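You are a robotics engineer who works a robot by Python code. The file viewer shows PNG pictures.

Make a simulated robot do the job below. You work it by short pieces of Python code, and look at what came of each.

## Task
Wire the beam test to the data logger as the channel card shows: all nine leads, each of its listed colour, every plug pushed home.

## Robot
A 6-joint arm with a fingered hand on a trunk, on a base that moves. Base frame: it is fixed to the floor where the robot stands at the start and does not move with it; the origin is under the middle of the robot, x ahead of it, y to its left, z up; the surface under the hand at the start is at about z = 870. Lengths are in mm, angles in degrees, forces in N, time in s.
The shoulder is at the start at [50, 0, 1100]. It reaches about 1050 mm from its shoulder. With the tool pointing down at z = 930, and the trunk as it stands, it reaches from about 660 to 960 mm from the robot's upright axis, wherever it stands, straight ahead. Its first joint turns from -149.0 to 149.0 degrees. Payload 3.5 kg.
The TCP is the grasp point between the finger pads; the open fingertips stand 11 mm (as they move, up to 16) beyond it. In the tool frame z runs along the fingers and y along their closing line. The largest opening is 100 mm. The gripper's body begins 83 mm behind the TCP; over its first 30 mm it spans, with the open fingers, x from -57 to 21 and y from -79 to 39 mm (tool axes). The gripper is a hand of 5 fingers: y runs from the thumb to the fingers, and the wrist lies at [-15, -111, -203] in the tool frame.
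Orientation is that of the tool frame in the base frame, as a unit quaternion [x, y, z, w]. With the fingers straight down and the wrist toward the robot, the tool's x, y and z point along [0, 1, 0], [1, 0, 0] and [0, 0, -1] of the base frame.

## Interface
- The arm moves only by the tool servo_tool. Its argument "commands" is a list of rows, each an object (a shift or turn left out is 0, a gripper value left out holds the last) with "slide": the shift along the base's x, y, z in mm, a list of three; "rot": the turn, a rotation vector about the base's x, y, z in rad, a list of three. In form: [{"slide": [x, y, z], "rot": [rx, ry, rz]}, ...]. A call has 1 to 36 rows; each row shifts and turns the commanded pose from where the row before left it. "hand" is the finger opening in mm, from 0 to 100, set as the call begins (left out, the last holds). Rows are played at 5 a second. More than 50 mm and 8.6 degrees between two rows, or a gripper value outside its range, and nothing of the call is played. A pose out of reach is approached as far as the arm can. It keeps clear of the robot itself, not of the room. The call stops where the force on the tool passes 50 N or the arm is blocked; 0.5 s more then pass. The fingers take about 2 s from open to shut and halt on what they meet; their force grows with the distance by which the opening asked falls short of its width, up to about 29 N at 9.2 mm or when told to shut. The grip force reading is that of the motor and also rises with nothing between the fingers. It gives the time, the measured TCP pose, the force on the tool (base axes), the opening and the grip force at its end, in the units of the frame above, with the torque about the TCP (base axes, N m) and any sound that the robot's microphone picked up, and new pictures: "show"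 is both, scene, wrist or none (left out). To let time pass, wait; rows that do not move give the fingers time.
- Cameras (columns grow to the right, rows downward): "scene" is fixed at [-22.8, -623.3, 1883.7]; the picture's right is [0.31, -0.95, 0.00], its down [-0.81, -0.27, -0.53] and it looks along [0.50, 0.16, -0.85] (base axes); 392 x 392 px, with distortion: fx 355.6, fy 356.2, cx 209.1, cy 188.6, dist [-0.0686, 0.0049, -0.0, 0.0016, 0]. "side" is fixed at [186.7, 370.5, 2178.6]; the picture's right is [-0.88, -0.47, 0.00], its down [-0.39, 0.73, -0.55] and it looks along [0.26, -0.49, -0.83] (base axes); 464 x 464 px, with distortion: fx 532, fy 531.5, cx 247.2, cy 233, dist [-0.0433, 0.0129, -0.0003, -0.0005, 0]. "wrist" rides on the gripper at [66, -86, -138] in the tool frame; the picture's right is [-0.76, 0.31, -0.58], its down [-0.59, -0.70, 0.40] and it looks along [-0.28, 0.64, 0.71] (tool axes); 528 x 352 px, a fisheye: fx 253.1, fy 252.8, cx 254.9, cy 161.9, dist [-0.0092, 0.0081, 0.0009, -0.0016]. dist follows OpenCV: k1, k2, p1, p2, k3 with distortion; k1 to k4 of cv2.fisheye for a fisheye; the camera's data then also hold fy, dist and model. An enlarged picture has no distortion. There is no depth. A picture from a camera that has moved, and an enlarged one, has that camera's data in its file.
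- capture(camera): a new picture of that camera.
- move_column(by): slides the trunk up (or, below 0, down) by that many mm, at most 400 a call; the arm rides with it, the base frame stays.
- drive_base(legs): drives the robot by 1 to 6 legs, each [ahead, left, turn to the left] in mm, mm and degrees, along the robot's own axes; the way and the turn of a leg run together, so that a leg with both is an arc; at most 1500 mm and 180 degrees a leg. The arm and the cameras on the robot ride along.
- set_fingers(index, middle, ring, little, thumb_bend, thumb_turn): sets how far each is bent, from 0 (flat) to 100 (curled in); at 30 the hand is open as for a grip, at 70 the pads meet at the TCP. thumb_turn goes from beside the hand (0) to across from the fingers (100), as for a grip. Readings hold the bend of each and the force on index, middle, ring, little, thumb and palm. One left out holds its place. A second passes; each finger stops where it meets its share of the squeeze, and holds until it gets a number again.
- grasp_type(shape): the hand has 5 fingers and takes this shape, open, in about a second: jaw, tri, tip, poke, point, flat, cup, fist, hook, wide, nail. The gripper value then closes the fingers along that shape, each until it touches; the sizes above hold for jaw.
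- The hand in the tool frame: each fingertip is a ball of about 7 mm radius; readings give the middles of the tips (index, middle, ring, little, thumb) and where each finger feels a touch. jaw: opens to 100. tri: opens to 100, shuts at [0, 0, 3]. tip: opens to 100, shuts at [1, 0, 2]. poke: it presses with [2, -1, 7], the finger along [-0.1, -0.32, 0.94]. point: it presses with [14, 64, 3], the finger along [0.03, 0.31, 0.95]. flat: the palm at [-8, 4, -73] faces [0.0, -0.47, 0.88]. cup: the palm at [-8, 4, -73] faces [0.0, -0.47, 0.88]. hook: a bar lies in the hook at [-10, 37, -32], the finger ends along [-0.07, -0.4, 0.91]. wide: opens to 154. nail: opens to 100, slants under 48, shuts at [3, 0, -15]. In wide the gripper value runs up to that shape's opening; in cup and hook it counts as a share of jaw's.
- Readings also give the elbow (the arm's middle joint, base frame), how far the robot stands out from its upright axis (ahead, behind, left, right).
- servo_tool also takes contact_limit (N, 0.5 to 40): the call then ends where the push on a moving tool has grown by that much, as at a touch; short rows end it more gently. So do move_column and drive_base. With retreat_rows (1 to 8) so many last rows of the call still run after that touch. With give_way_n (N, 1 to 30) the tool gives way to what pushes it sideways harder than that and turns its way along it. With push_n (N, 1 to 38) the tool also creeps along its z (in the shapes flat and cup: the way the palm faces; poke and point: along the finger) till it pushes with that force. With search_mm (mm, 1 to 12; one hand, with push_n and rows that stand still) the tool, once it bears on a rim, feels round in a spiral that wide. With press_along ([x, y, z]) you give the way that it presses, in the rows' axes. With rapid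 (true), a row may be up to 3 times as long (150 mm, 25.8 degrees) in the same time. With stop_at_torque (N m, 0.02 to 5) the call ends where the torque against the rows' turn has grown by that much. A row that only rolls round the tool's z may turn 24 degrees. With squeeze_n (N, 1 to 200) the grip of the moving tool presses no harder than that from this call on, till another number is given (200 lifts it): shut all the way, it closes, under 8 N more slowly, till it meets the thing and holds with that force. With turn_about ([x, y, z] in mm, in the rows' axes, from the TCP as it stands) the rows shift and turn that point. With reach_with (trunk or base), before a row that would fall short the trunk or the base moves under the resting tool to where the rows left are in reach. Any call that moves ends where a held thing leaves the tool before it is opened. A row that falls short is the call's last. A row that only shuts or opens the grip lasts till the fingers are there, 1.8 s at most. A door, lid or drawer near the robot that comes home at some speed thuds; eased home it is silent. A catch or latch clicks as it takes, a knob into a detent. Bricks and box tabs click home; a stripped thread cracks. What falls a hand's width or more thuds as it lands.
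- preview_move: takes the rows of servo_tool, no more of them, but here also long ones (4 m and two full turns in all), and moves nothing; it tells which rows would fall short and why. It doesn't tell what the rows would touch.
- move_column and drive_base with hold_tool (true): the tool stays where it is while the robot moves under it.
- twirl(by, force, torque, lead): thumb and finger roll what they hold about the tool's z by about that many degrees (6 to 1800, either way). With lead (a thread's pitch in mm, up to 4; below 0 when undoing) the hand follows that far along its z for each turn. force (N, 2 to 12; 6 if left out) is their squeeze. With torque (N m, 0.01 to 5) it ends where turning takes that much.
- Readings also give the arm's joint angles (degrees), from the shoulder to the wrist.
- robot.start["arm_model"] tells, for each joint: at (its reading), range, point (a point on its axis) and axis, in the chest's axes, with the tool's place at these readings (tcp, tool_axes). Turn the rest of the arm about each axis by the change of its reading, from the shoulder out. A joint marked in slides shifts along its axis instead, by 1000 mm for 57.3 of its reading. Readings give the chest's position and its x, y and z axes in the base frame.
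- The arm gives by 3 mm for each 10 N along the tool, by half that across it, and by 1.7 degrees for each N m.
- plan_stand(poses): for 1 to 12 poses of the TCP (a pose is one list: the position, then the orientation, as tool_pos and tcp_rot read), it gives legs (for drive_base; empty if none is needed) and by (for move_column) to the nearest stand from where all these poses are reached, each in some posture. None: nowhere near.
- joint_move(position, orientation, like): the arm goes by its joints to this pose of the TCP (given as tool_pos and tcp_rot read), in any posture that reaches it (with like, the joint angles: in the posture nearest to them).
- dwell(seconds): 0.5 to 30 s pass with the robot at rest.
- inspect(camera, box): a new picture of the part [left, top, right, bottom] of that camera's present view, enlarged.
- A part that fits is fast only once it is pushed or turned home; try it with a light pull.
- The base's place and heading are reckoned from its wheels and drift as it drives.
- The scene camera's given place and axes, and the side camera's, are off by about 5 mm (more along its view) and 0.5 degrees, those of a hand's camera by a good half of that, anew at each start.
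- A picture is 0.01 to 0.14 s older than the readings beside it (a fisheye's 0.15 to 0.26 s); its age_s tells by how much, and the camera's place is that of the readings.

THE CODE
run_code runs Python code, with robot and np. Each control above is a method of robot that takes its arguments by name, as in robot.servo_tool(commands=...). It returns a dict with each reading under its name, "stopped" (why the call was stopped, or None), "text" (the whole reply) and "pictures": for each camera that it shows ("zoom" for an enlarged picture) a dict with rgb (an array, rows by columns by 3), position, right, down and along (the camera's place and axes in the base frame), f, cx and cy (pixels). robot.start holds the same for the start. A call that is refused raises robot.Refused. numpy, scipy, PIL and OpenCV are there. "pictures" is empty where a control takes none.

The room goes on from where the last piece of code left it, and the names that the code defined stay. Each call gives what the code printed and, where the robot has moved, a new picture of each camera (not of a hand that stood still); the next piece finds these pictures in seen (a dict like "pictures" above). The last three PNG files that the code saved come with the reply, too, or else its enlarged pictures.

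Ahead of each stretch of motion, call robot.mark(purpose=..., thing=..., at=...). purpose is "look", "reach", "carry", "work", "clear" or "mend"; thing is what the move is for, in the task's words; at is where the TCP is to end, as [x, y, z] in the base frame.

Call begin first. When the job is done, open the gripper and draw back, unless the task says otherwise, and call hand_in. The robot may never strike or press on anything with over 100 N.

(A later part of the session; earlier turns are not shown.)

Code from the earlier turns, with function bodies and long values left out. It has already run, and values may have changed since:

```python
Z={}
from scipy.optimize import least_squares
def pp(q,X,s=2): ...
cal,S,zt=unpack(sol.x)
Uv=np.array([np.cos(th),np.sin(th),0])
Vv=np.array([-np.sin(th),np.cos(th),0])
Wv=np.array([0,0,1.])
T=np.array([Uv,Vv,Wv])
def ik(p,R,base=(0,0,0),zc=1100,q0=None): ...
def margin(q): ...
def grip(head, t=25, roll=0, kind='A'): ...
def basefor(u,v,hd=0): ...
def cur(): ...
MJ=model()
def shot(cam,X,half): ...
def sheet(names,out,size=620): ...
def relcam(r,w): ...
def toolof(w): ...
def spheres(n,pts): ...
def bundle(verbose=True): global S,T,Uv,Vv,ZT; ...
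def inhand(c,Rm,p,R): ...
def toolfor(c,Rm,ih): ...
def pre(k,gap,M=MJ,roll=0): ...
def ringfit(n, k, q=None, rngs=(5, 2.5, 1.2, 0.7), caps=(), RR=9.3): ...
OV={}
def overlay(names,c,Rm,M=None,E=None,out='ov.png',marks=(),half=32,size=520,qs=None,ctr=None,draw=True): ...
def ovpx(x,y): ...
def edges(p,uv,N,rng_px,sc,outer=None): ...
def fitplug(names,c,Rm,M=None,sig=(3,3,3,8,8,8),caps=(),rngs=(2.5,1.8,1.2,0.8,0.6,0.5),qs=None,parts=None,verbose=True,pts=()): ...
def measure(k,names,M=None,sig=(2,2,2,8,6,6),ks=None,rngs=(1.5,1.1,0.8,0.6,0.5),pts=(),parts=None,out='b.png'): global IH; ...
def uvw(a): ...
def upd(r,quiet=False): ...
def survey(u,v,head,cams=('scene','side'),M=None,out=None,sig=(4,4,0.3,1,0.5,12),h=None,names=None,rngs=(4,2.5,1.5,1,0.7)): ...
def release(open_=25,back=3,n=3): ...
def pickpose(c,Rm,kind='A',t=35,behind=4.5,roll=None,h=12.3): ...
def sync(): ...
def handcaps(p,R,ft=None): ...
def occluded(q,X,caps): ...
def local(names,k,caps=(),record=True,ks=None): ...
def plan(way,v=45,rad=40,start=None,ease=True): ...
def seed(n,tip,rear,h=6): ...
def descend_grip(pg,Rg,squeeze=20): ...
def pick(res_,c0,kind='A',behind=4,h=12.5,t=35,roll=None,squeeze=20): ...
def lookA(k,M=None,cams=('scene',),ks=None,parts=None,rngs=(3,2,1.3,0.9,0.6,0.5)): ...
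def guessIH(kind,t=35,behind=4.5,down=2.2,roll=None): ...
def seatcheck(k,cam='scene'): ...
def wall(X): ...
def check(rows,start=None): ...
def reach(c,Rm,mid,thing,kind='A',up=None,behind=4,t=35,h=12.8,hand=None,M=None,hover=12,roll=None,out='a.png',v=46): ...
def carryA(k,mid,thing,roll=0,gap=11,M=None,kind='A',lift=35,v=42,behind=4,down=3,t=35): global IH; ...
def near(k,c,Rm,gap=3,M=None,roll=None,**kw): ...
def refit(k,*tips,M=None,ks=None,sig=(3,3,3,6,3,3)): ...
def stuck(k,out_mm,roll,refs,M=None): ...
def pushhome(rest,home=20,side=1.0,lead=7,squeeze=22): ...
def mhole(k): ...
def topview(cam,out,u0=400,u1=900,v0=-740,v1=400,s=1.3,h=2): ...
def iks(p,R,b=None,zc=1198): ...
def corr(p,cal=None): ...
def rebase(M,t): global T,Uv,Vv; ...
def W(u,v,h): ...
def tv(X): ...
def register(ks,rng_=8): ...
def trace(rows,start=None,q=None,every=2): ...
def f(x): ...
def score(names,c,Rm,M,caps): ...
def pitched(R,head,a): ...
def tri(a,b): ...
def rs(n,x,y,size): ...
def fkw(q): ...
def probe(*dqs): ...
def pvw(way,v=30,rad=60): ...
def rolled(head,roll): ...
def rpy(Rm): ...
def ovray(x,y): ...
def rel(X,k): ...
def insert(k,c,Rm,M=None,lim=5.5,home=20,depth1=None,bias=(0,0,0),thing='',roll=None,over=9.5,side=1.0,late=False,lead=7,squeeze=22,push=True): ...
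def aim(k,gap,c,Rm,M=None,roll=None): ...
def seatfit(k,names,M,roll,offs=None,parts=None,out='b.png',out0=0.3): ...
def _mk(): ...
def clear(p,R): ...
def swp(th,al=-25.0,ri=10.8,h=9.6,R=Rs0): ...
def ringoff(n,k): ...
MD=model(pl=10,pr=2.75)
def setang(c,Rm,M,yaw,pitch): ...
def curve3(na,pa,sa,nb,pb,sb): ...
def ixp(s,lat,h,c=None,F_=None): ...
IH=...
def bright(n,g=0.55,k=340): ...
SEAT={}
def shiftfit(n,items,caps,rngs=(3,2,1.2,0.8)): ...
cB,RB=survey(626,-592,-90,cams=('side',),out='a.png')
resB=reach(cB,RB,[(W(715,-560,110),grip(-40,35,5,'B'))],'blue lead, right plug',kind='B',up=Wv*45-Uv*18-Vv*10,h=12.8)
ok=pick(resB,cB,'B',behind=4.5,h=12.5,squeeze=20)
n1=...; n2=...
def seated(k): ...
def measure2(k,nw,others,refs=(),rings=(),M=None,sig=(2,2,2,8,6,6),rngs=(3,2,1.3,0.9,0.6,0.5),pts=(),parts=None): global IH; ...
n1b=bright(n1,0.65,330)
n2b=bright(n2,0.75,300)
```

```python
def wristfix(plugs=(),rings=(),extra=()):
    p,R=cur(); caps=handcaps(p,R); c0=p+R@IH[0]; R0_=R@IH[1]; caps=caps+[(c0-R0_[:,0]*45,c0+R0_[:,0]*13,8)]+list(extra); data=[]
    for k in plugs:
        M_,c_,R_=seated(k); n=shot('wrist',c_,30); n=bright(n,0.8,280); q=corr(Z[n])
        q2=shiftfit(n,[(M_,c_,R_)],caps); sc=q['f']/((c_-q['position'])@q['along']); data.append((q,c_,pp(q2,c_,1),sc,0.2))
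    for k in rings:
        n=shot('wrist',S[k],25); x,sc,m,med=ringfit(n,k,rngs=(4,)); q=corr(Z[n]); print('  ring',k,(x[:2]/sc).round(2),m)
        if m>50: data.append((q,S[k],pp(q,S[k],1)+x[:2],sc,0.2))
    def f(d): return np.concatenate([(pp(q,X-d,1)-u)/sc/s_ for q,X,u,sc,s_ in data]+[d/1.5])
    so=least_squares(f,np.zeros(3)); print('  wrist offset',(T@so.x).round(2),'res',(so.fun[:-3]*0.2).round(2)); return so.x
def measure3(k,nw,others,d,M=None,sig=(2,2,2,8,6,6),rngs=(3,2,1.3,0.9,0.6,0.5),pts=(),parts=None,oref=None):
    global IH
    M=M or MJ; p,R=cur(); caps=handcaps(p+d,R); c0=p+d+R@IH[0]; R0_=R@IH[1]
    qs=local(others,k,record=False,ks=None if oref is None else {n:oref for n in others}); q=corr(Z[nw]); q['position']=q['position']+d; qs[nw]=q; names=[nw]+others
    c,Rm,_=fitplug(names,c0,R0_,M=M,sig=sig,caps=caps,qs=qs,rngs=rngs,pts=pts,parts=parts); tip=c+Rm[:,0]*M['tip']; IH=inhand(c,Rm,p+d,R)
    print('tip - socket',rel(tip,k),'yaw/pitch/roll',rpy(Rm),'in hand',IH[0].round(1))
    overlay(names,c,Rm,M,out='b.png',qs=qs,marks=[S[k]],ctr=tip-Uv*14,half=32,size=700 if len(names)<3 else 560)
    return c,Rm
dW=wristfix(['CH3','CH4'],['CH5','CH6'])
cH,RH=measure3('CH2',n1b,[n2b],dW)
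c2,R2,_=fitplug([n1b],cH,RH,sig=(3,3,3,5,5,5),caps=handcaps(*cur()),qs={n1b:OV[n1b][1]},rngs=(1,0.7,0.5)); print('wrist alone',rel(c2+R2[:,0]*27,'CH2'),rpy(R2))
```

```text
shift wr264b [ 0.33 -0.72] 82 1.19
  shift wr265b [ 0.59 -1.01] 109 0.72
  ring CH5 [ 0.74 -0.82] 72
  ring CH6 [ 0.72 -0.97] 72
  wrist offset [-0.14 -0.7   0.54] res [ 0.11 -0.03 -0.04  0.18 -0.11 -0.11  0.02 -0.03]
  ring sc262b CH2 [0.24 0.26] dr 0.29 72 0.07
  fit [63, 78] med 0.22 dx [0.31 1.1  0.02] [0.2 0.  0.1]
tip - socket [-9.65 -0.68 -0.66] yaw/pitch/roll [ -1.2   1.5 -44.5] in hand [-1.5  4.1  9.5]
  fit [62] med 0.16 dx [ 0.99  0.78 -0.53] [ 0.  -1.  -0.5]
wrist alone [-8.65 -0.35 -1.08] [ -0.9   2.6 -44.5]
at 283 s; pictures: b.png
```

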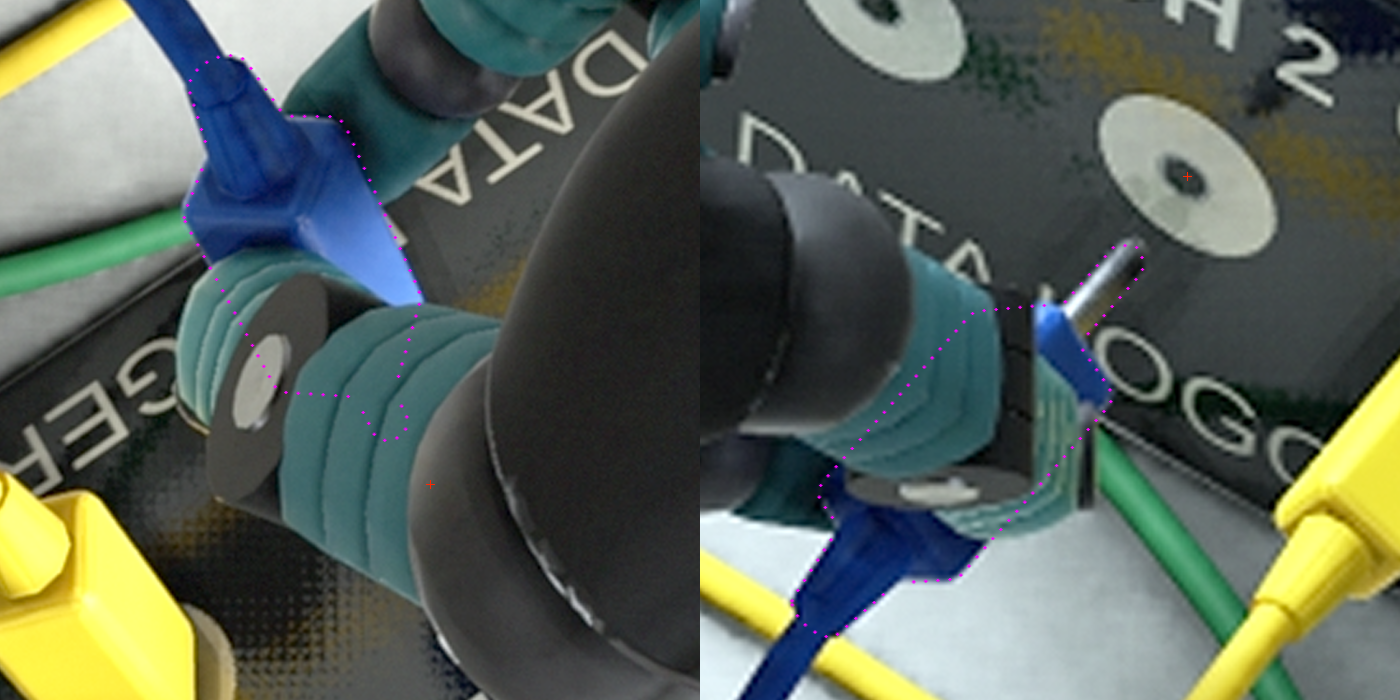

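```python
r=insert('CH2',cH,RH,thing='blue plug, push into CH 2',over=9,side=0,lead=0,lim=6,home=18)
print(r.get('touch')); mhole('CH2'); sync()
n1=bright(shot('wrist',S['CH2']-Uv*20,38),0.7,300); n2=bright(shot('scene',S['CH2']-Uv*15,40),0.75,300); sheet([n1,n2],'a.png',700)
if not r['stopped'] or r['force'][0]<-8: _=seatfit('CH2',[n2],MJ,-44,offs=[(0.24,0.26)])
```

```text
t 285.4 stop  uvh [ 812.  -259.2   51.8] F [-0.9 -0.4  1.6] open 7.1 grip 16.2 ff [12.9, 0.0, 0.0, 0.0, 14.6, 0.1] q [4.0, 84.0, 14.0, -5.0, -59.0, -98.0] chest 1198.0
[5.2, 11.8, 3.4] [1.9, -8.7, 1.7]
t 287.3 stop  uvh [ 825.1 -256.4   52.8] F [-15.5   1.   -0.7] open 6.1 grip 22.1 ff [22.2, 0.1, 0.1, 0.0, 21.9, 0.1] q [5.0, 85.0, 14.0, -4.0, -60.0, -99.0] chest 1197.4
  >> heard: snap
[0.6, 11.8, 3.1] [4.7, -7.8, 2.4] [0.02, 0.1, 0.06]
[[1.4, 7.8, 3.4], None, None, None, [4.8, -3.0, 2.3]]
   F [-15.5   1.   -0.7] M at hole [-22. -29. 105.]
   cam-read [-1.7  1.   0.7]
  fit [65] med 0.13 dx [-0.77  0.41  0.8 ] [ 2.3  2.5 -1.7]
CH2 gap 1.07 [-14.07   0.85   0.29] [ -2.9  -0.7 -41.8]
at 287 s; pictures: scene, wrist, side, a.png, b.png
```

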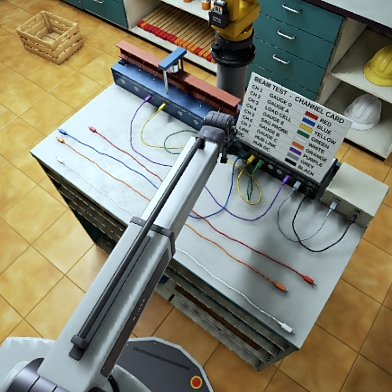

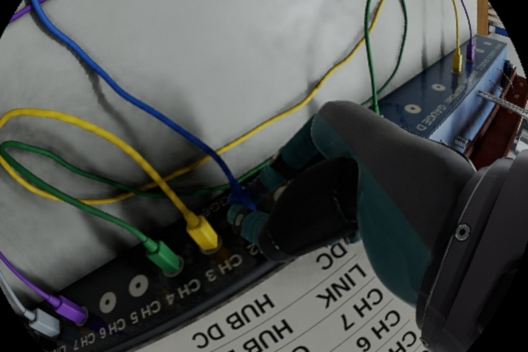

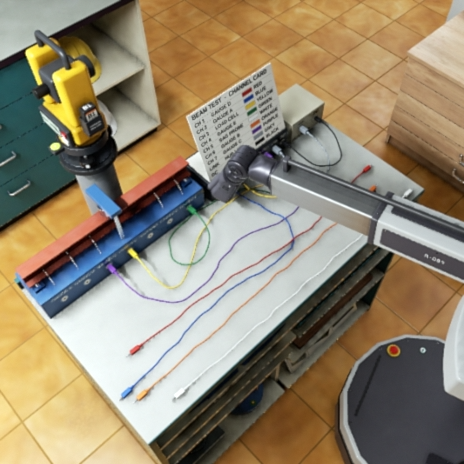

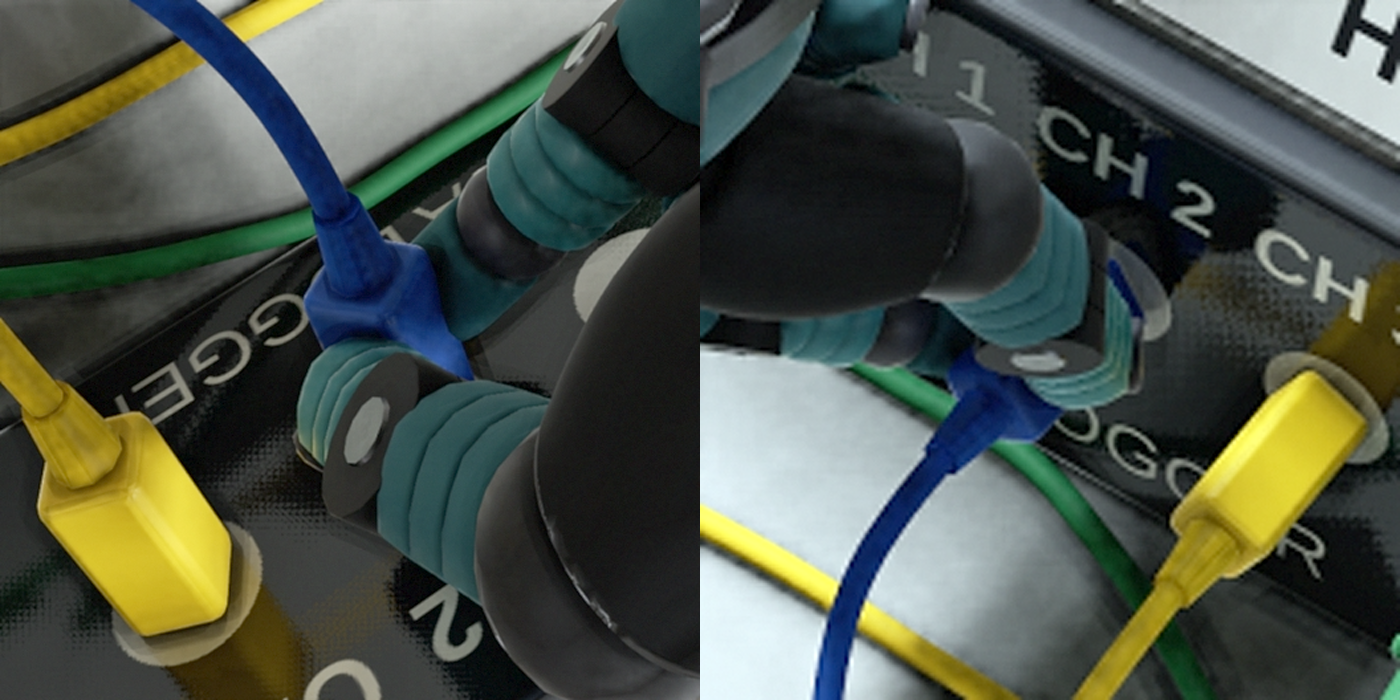

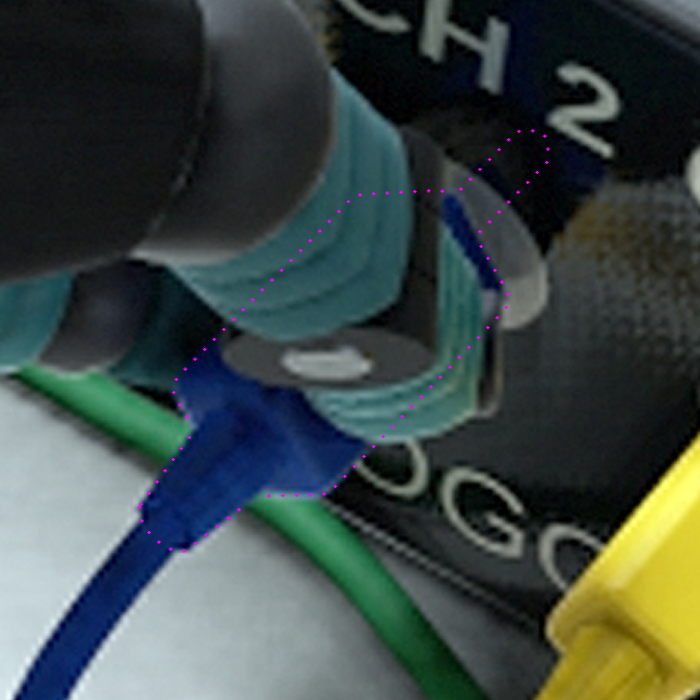

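```python
r=release(22,back=4); SEAT['CH2']=(MJ,-42)
cR,RR_=survey(592.7,-648,-92,cams=('scene',))
resR=reach(cR,RR_,[(W(680,-500,120),grip(-55,35,-10,'B'))],'red lead, right plug',kind='B',up=Wv*42-Uv*20+Vv*18,h=13)
nA=bright(shot('side',S['CH2']-Uv*15,45),0.75,300); nB=bright(shot('scene',S['CH2']-Uv*15,45),0.75,300); _=seatfit('CH2',[nA,nB],MJ,-42,offs=[ringoff(shot('side',S['CH1'],25),'CH1'),(0.24,0.26)])
topview('side','c.png',u0=420,u1=900,v0=-740,v1=400,s=1.3)
```

```text
t 288.4 stop  uvh [ 826.9 -258.8   52.3] F [-0.3 -0.3 -0.4] open 20.5 grip 0.1 ff [0.0, 0.0, 0.0, 0.1, 0.0, 0.0] q [5.0, 85.0, 14.0, -5.0, -59.0, -99.0] chest 1198.4
  fit [205] med 0.3 dx [ 0.18 -0.06 -0.01] [2.3 0.1 0.5]
plug [ 592.6 -648.2    6. ] [-91.5  -0.1   2.3]
   check margin (4.5, 16, [34.0, 79.0, 1.0, -29.0, -39.0, -11.0]) clear (13.4, 0, 3)
t 292.7 stop  uvh [ 591.7 -641.7   22.9] F [-0.6 -0.5 -0.2] open 21.6 grip 0.0 ff [0.1, 0.1, 0.0, 0.0, 0.0, 0.0] q [34.0, 76.0, 2.0, -31.0, -35.0, -9.0] chest 1197.0
   err [-0.5  1.6 -2.1] [-0.18 -0.25  0.46]
   cam-read [ 0.2 -0.5  2.6]
  fit [114] med 0.43 dx [-3.1  -0.2  -0.44] [-0.   0.3  0.6]
plug [ 592.5 -645.1    5.6] [-90.9  -0.3  -0. ]
  fit [133, 137] med 0.24 dx [-0.4   0.11  0.32] [ 6.   0.  -0.8]
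CH2 gap 0.7 [-13.7    0.3    0.17] [ -0.6   0.5 -36. ]
at 293 s; pictures: scene, wrist, side, a.png, b.png, c.png
```

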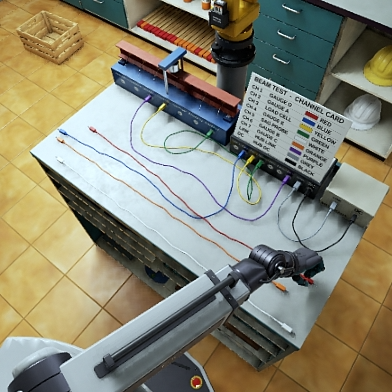

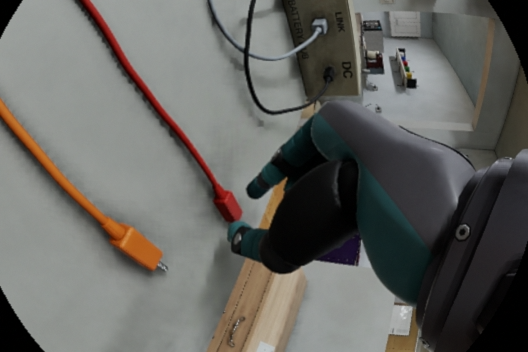

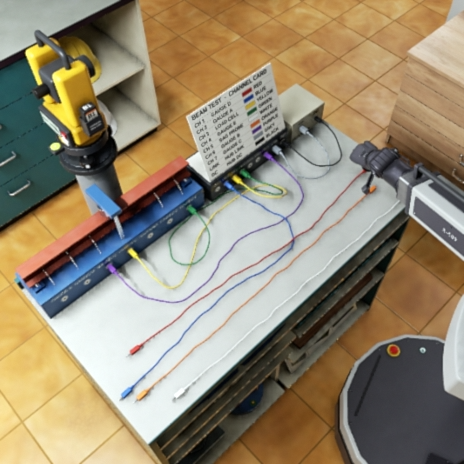

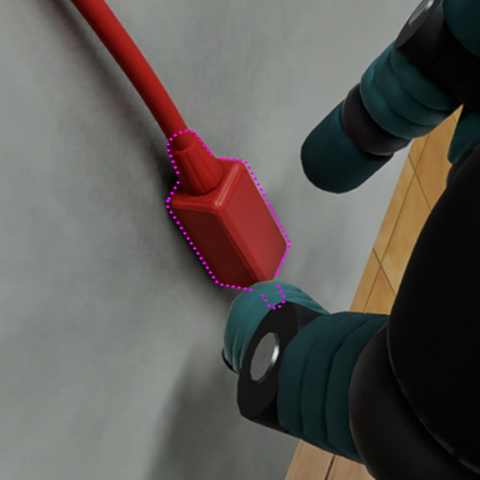

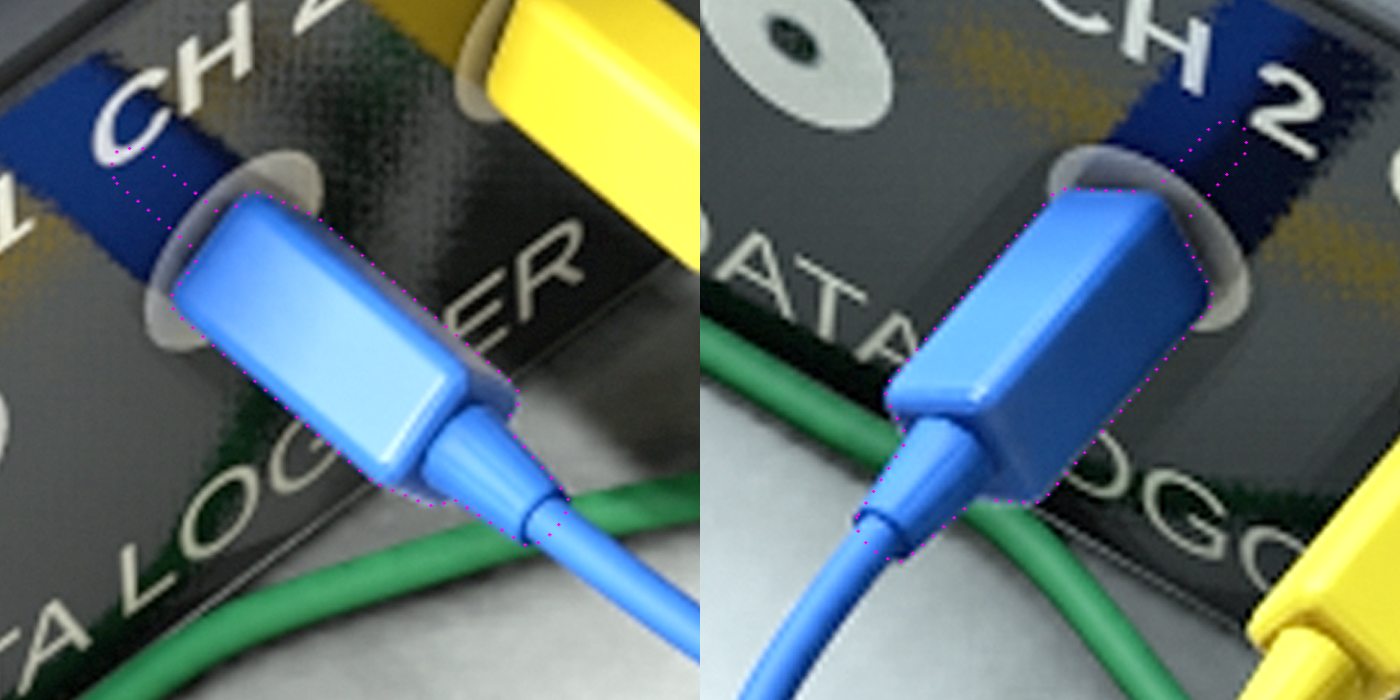

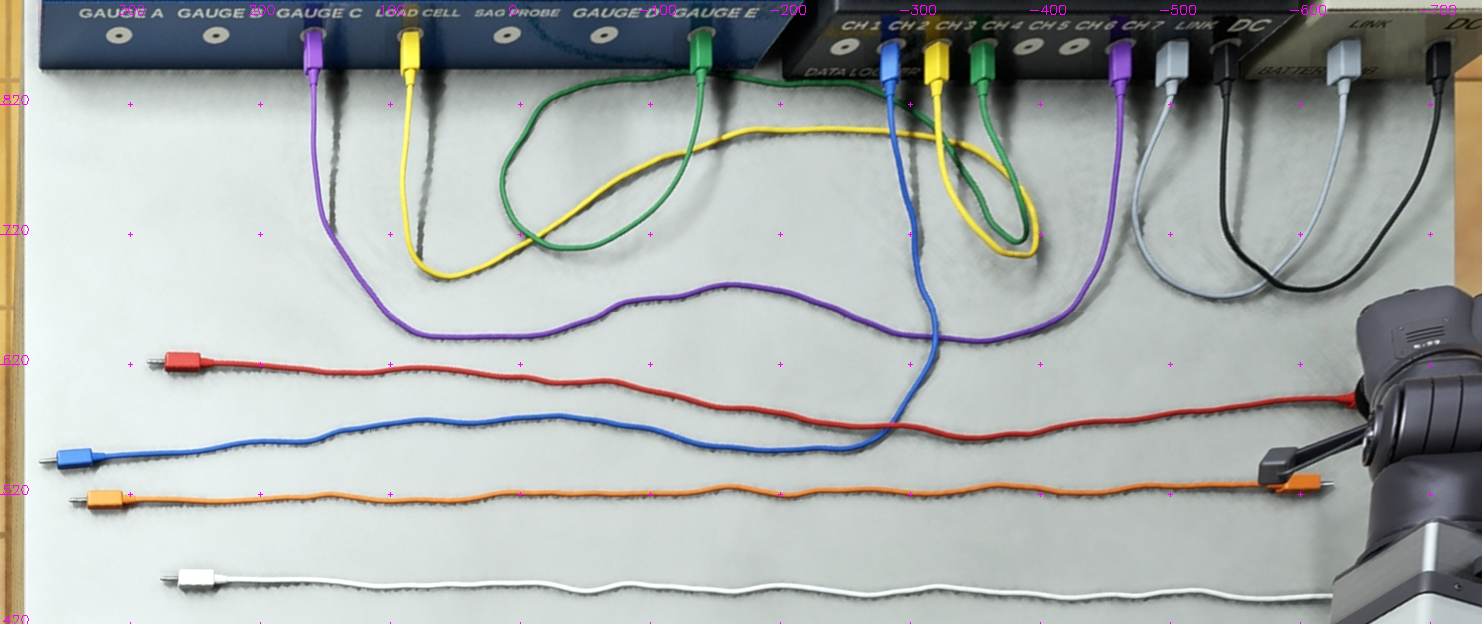

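```python
SEAT['CH2']=(MJ,-36)
ok=pick(resR,cR,'B',behind=4,h=12.3,squeeze=20); print(ok)
if ok:
    r=carryA('CH1',[(W(670,-600,175),grip(-60,35,-8,'B')),(W(745,-400,215),grip(-22,35,-22,'B')),(W(745,-245,125),grip(-4,35,-36,'B'))],'red lead, right plug, to CH 1',roll=-38,kind='B',behind=4,gap=11,lift=50)
    n1=bright(shot('wrist',S['CH1']-Uv*24,45),0.65,330); n2=bright(shot('scene',S['CH1']-Uv*15,55),0.75,300)
    dW=wristfix(['CH2','CH3'],['CH5','CH6']); cH,RH=measure3('CH1',n1,[n2],dW)
```

```text
t 293.7 stop  uvh [ 591.3 -643.3   12.4] F [ 0.6 -0.4 -0.4] open 21.6 grip 0.1 ff [0.0, 0.0, 0.0, 0.1, 0.0, 0.1] q [34.0, 75.0, 2.0, -32.0, -34.0, -8.0] chest 1197.0
   err [-0.8 -2.1 -1.2] [-0.11 -0.16 -0.18]
t 295.4 stop  uvh [ 591.3 -643.1   12.8] F [ 1.1 -0.6  0.1] open 8.7 grip 19.9 ff [18.2, 0.1, 0.1, 0.0, 18.2, 0.0] q [34.0, 75.0, 2.0, -32.0, -34.0, -8.0] chest 1196.9
[[1.4, 8.4, 3.0], None, None, None, [-0.7, -4.4, 1.7]] [2.3, 11.2, 3.4] [-0.6, -8.4, 1.2]
True
   check margin (4.5, 1, [34.0, 78.0, 1.0, -29.0, -37.0, -11.0]) clear (5.5, 22, 3)
t 300.4 stop  uvh [ 795.1 -222.8   48.7] F [-0.4  0.7 -1. ] open 8.4 grip 19.6 ff [17.4, 0.0, 0.0, 0.1, 17.2, 0.0] q [1.0, 84.0, 13.0, -8.0, -58.0, -93.0] chest 1198.4
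   err [-1.6  1.2 -1.6] [-0.01  0.09 -0.25]
[[1.4, 7.2, 2.7], None, None, None, [1.4, -3.5, 1.1]] [0.8, 12.5, 3.4] [0.9, -9.0, 2.5]
   cam-read [1.8 0.8 0.4]
  shift wr277b [ 1.14 -0.84] 110 0.68
  shift wr278b [ 0.55 -1.4 ] 101 0.92
  ring CH5 [ 1.71 -1.36] 72
  ring CH6 [ 2.1  -1.82] 72
  wrist offset [-1.01 -1.    1.05] res [-0.3  -0.08  0.55  0.29 -0.09 -0.21 -0.17  0.01]
  ring sc276b CH1 [-0.06  0.04] dr 0.28 72 0.32
  fit [73, 77] med 0.18 dx [-2.14  0.36 -1.04] [-9.5 -1.6  0.3]
tip - socket [-13.61   1.26  -1.38] yaw/pitch/roll [  1.3   1.  -47.4] in hand [1.6 2.3 7.3]
at 300 s; pictures: scene, wrist, side, b.png
```

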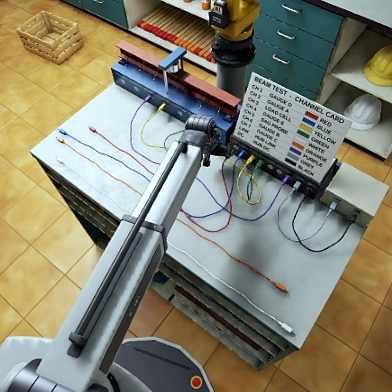

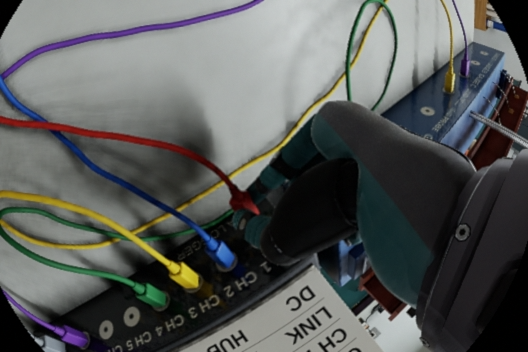

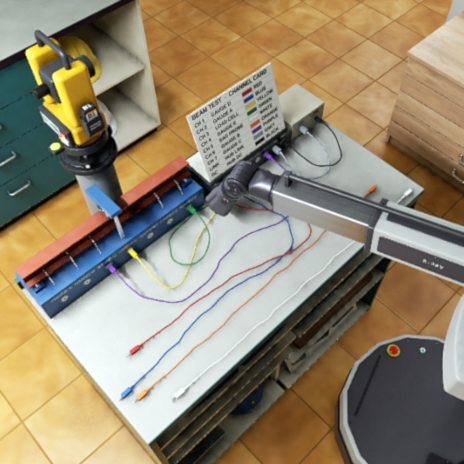

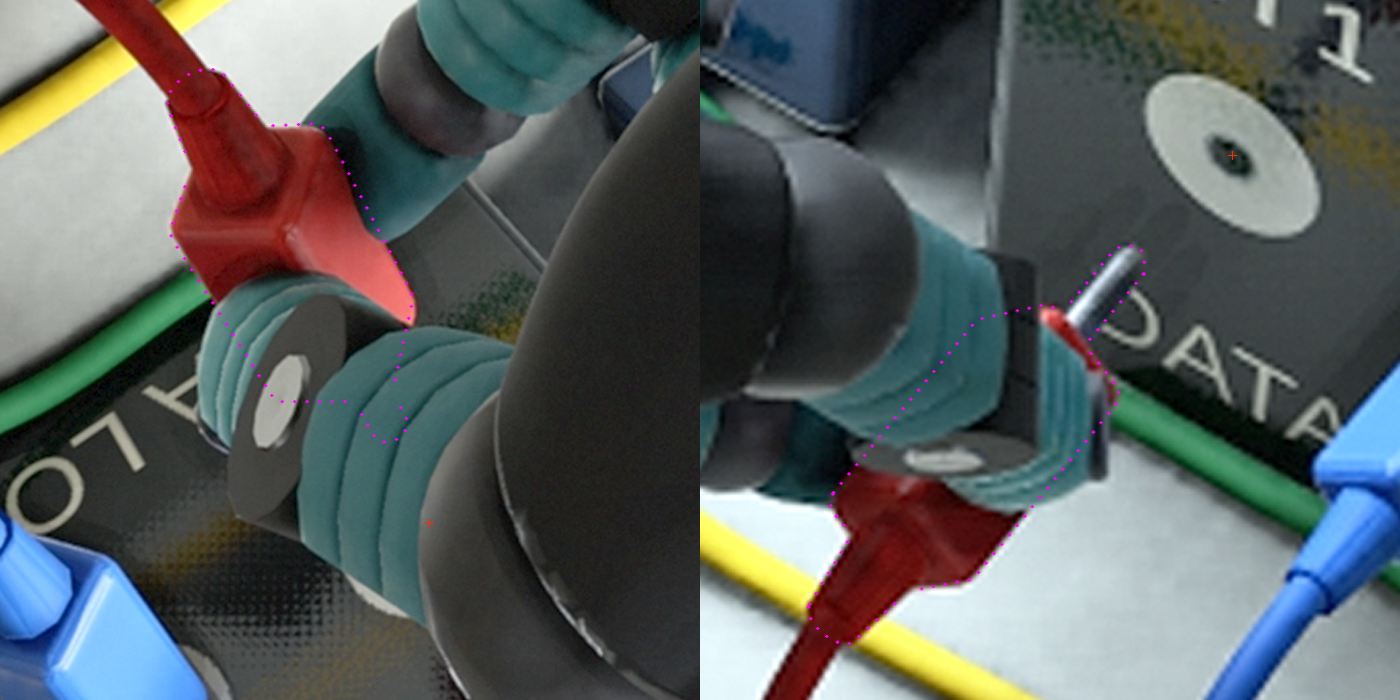

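```python
r=insert('CH1',cH,RH,thing='red plug, push into CH 1',over=9,side=0,lead=0,lim=6,home=18,bias=(0,0,-0.1))
print(r.get('touch')); mhole('CH1'); sync()
n1=bright(shot('wrist',S['CH1']-Uv*20,38),0.7,300); n2=bright(shot('scene',S['CH1']-Uv*15,40),0.75,300); sheet([n1,n2],'a.png',700)
if r['force'][0]<-8: _=seatfit('CH1',[n2],MJ,-46,offs=[(-0.06,0.04)])
```

```text
t 302.0 stop  uvh [ 816.1 -220.8   51.6] F [-4.3  0.4  0.1] open 8.4 grip 20.1 ff [17.7, 0.0, 0.0, 0.0, 17.1, 0.0] q [1.0, 84.0, 14.0, -8.0, -59.0, -92.0] chest 1198.4
[0.8, 12.5, 3.4] [1.4, -9.4, 2.3]
t 303.9 stop  uvh [ 825.9 -221.9   51.8] F [-16.8   0.4  -0.1] open 8.9 grip 22.0 ff [21.4, 0.1, 0.1, 0.0, 21.2, 0.1] q [2.0, 85.0, 15.0, -7.0, -60.0, -92.0] chest 1196.9
  >> heard: snap
[0.9, 11.7, 3.4] [4.2, -8.8, 2.6] [0.08, 0.1, 0.04]
[[1.1, 7.0, 3.5], None, None, None, [2.9, -5.5, 2.2]]
   F [-16.8   0.4  -0.1] M at hole [ 43.   7. 110.]
   cam-read [0.8 0.1 0.1]
  fit [66] med 0.21 dx [-0.43  0.19  0.43] [ 2.9  1.4 -1.6]
CH1 gap 0.73 [-13.73   0.44   0.16] [ -2.1   0.1 -43.1]
at 304 s; pictures: scene, wrist, side, a.png, b.png
```

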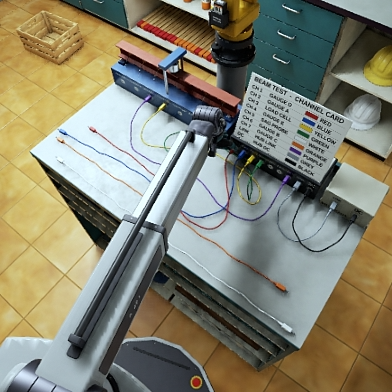

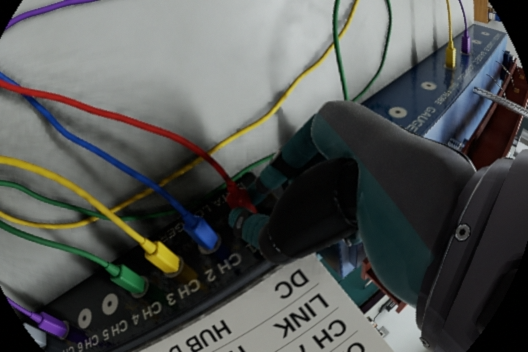

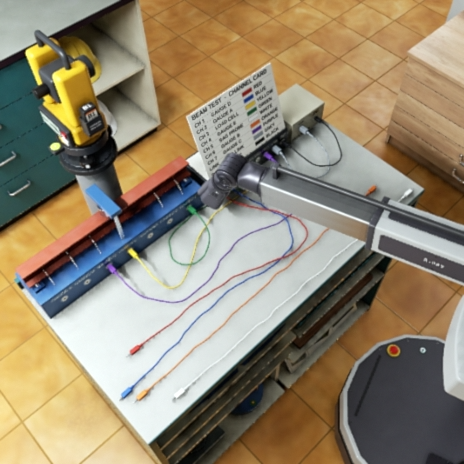

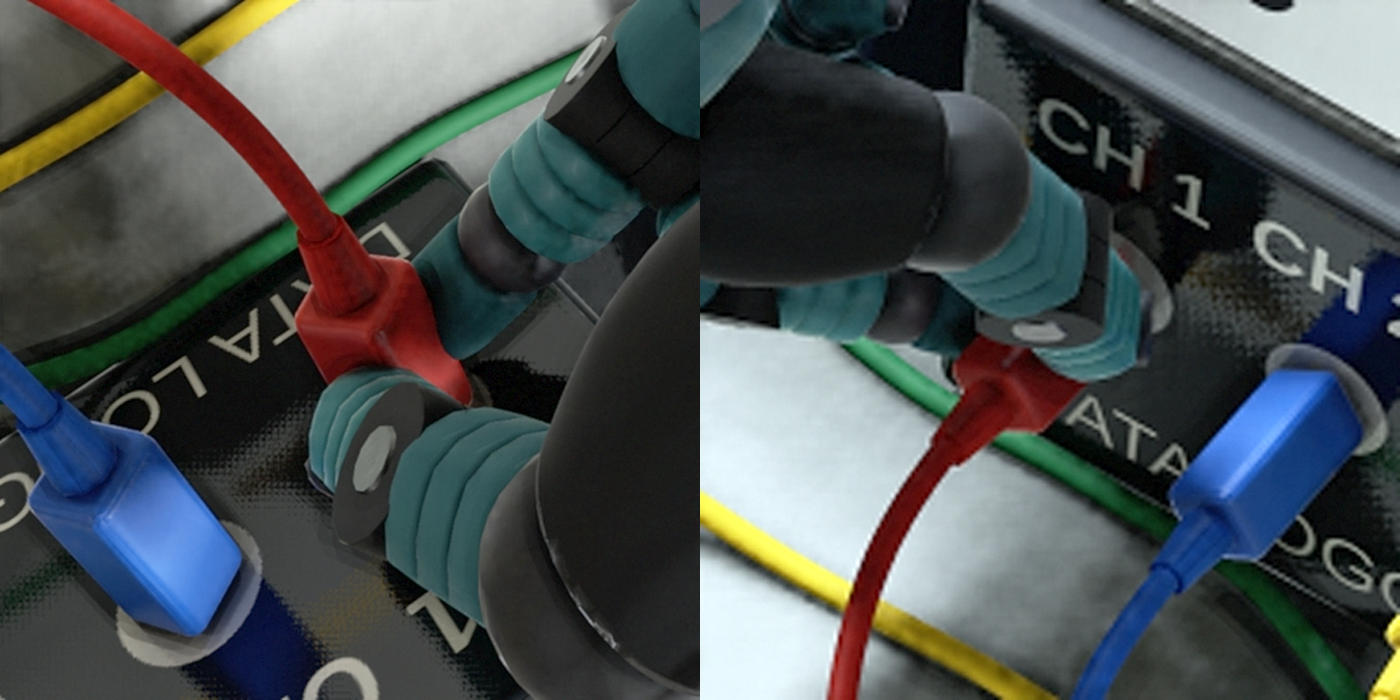

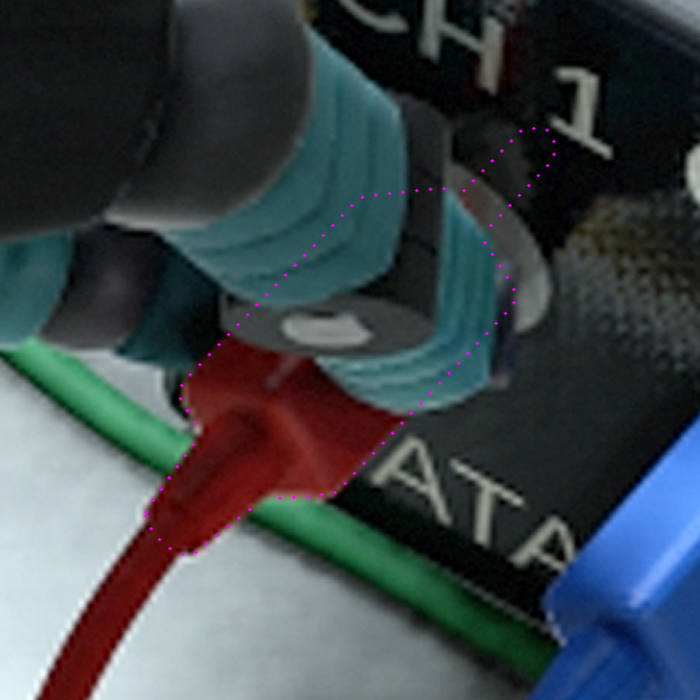

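```python
SEAT['CH1']=(MJ,-43)
def mg(p,R,b,zc,q0):
    q,e=ik(p,R,b,zc,q0); return (margin(q) if e<1e-6 else -99),q
qA=np.array([0,80,0,8,0,-50,20.]); qA0=np.array([0,80,0,12,-40,-60,115.]); qB=np.array([20,78,0,5,-30,-40,-10.]); qB0=np.array([10,80,0,12,10,-55,-100.])
tasks={'redL':[(W(623,255,h),grip(90,35,3,'A'),qA) for h in (12,60)],'blueL':[(W(547,338,h),grip(90,35,3,'A'),qA) for h in (12,60)],'orL':[(W(516,315,h),grip(90,35,3,'A'),qA) for h in (12,60)],
 'whL':[(W(456,245,h),grip(90,35,3,'A'),qA) for h in (12,45)],'orR':[(W(529,-591,h),grip(-90,35,-3,'B'),qB) for h in (12,60)],'whR':[(W(441,-660,h),grip(-90,35,-3,'B'),qB) for h in (12,45)],
 'D':[(S['D']-Uv*10+Wv*5,grip(0,28,0,'A'),qA0)],'SAG':[(S['SAG']-Uv*10+Wv*5,grip(0,28,0,'A'),qA0)],'B':[(S['B']-Uv*10+Wv*5,grip(0,28,10,'A'),qA0)],'A':[(S['A']-Uv*10+Wv*5,grip(0,28,20,'A'),qA0)],
 'CH6':[(S['CH6']-Uv*10+Wv*5,grip(0,35,-40,'B'),qB0)],'CH5':[(S['CH5']-Uv*10+Wv*5,grip(0,35,-10,'B'),qB0)]}
print(list(tasks))
for su,sv in [(19,-397),(105,-250),(105,-200),(105,-150),(105,-100),(60,-150),(60,-100),(20,-100),(20,-50),(0,0),(40,0)]:
    b=basefor(su,sv); print(su,sv,[int(round(min(mg(p_,R_,b,1198,q_)[0] for p_,R_,q_ in v))) for v in tasks.values()])
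```

```text
['redL', 'blueL', 'orL', 'whL', 'orR', 'whR', 'D', 'SAG', 'B', 'A', 'CH6', 'CH5']
19 -397 [14, 11, 18, 29, -11, -22, -8, -17, -41, -46, 20, 20]
105 -250 [18, 20, 13, -4, -14, -16, 21, 14, -8, -13, 31, 31]
105 -200 [12, 12, 5, -12, -8, -8, 25, 19, -1, -6, 33, 28]
105 -150 [6, 5, -2, -19, -1, 0, 29, 23, 5, 0, 30, 24]
105 -100 [1, -2, -9, -26, 6, 8, 31, 27, 11, 6, 26, 20]
60 -150 [13, 11, 4, -13, 5, 4, 20, 15, -2, -7, 22, 16]
60 -100 [9, 5, -3, -19, 12, 13, 23, 19, 3, -1, 18, 12]
20 -100 [16, 11, 4, -13, 18, 17, 15, 11, -4, -7, 11, 5]
20 -50 [12, 6, -2, -18, 25, 25, 17, 14, 1, -2, 7, 0]
0 0 [13, 4, -3, -18, 30, 29, 14, 12, 2, -1, -1, -8]
40 0 [5, -3, -10, -25, 29, 32, 22, 20, 9, 6, 6, -2]
at 304 s; pictures: none, as the robot has not moved
```

```python
tasks['A']=[(S['A']-Uv*10+Wv*5,grip(0,29,40,'A'),qA0)]; tasks['B']=[(S['B']-Uv*10+Wv*5,grip(0,29,25,'A'),qA0)]
tasks['orL']=[(W(516,315,h),grip(90,35,3,'A'),qA) for h in (12,40)]; tasks['orR']=[(W(529,-591,h),grip(-90,35,-3,'B'),qB) for h in (12,40)]
tk=[k for k in tasks if k!='whL']; print(tk)
for su in (60,75,90):
  for sv in (-160,-140,-120):
    b=basefor(su,sv); m_=[int(round(min(mg(p_,R_,b,1198,q_)[0] for p_,R_,q_ in tasks[k]))) for k in tk]; print(su,sv,m_,min(m_))
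topview('scene','c.png',u0=420,u1=900,v0=-740,v1=400,s=1.3)
cW,RW=survey(456,250,90,out='a.png')
```

```text
['redL', 'blueL', 'orL', 'orR', 'whR', 'D', 'SAG', 'B', 'A', 'CH6', 'CH5']
60 -160 [14, 13, 6, 5, 3, 20, 14, 3, 1, 22, 17] 1
60 -140 [12, 10, 3, 7, 6, 21, 16, 5, 3, 21, 15] 3
60 -120 [11, 7, 1, 10, 9, 22, 17, 7, 5, 20, 14] 1
75 -160 [12, 11, 4, 2, 1, 22, 17, 5, 3, 25, 20] 1
75 -140 [10, 8, 1, 5, 5, 24, 19, 8, 6, 24, 18] 1
75 -120 [8, 5, -1, 8, 8, 25, 20, 10, 8, 22, 16] -1
90 -160 [10, 9, 2, 0, 0, 25, 20, 8, 6, 28, 22] 0
90 -140 [7, 6, -1, 3, 3, 26, 21, 10, 8, 27, 21] -1
90 -120 [5, 3, -3, 6, 6, 28, 23, 12, 10, 25, 19] -3
  fit [164, 198] med 0.2 dx [ 1.71  0.85 -0.34] [-2.3 -0.  -0.9]
plug [455.2 251.7   5.7] [89.1  0.1 -2.3]
at 304 s; pictures: c.png, a.png
```

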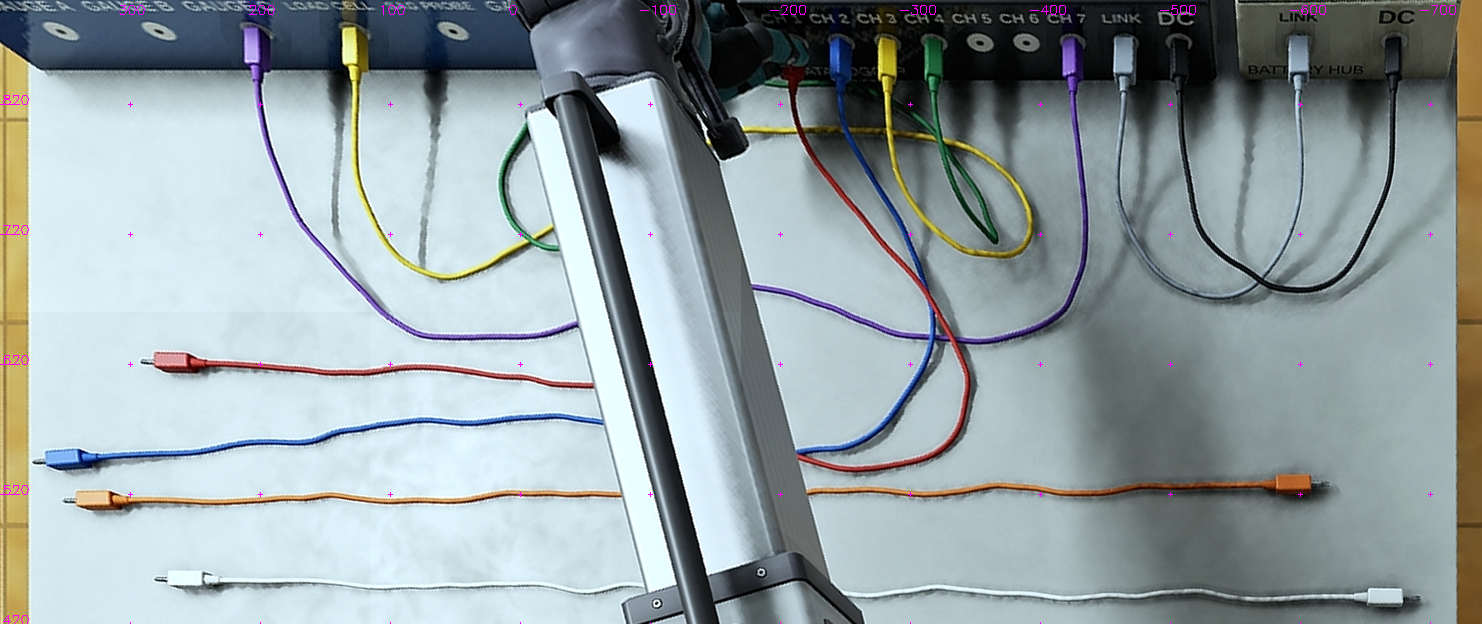

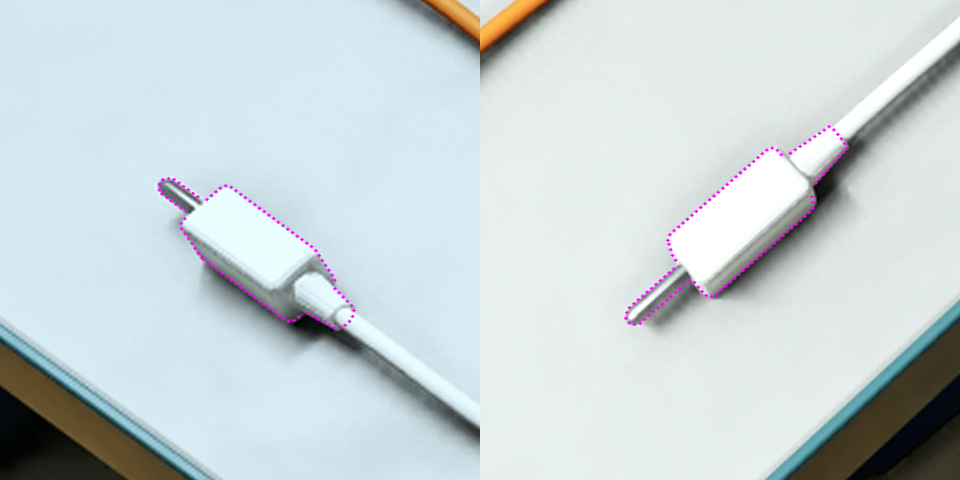

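```python
r=release(22,back=4)
resW=reach(cW,RW,[(W(650,0,125),grip(130,5,0,'A'))],'white lead, left plug',kind='A',up=Wv*42-Uv*20+Vv*18,h=12.8,v=48)
nA=bright(shot('side',S['CH1']-Uv*15,45),0.75,300); nB=bright(shot('scene',S['CH1']-Uv*15,45),0.75,300); _=seatfit('CH1',[nA,nB],MJ,-43,offs=[(0,0.15),(-0.06,0.04)])
```

```text
t 305.0 stop  uvh [ 830.  -223.8   49.8] F [0.  0.9 0.6] open 20.6 grip 0.0 ff [0.0, 0.0, 0.1, 0.0, 0.0, 0.0] q [2.0, 85.0, 15.0, -8.0, -59.0, -92.0] chest 1198.1
   check margin (14.4, 0, [1.0, 85.0, 15.0, -8.0, -60.0, -92.0]) clear (9.2, 0, 3)
t 310.6 stop  uvh [453.7 244.1  24.9] F [0.7 0.  0. ] open 21.8 grip 0.1 ff [0.0, 0.0, 0.0, 0.0, 0.0, 0.1] q [-39.0, 77.0, 8.0, -25.0, -34.0, 86.0] chest 1198.6
   err [-0.7 -1.1  0.1] [ 0.04 -0.26  0.14]
   cam-read [-0.7  0.7  1.1]
  fit [155] med 0.22 dx [-0.09 -1.57 -0.05] [-1.2  0.  -0.1]
plug [456.7 251.6   5.9] [89.  -0.  -1.2]
  fit [134, 137] med 0.2 dx [-0.15  0.32 -0.3 ] [ 6.3 -0.3 -1. ]
CH1 gap 0.45 [-13.45   0.03  -0.44] [ -0.5   0.9 -36.7]
at 311 s; pictures: scene, wrist, side, a.png, b.png
```

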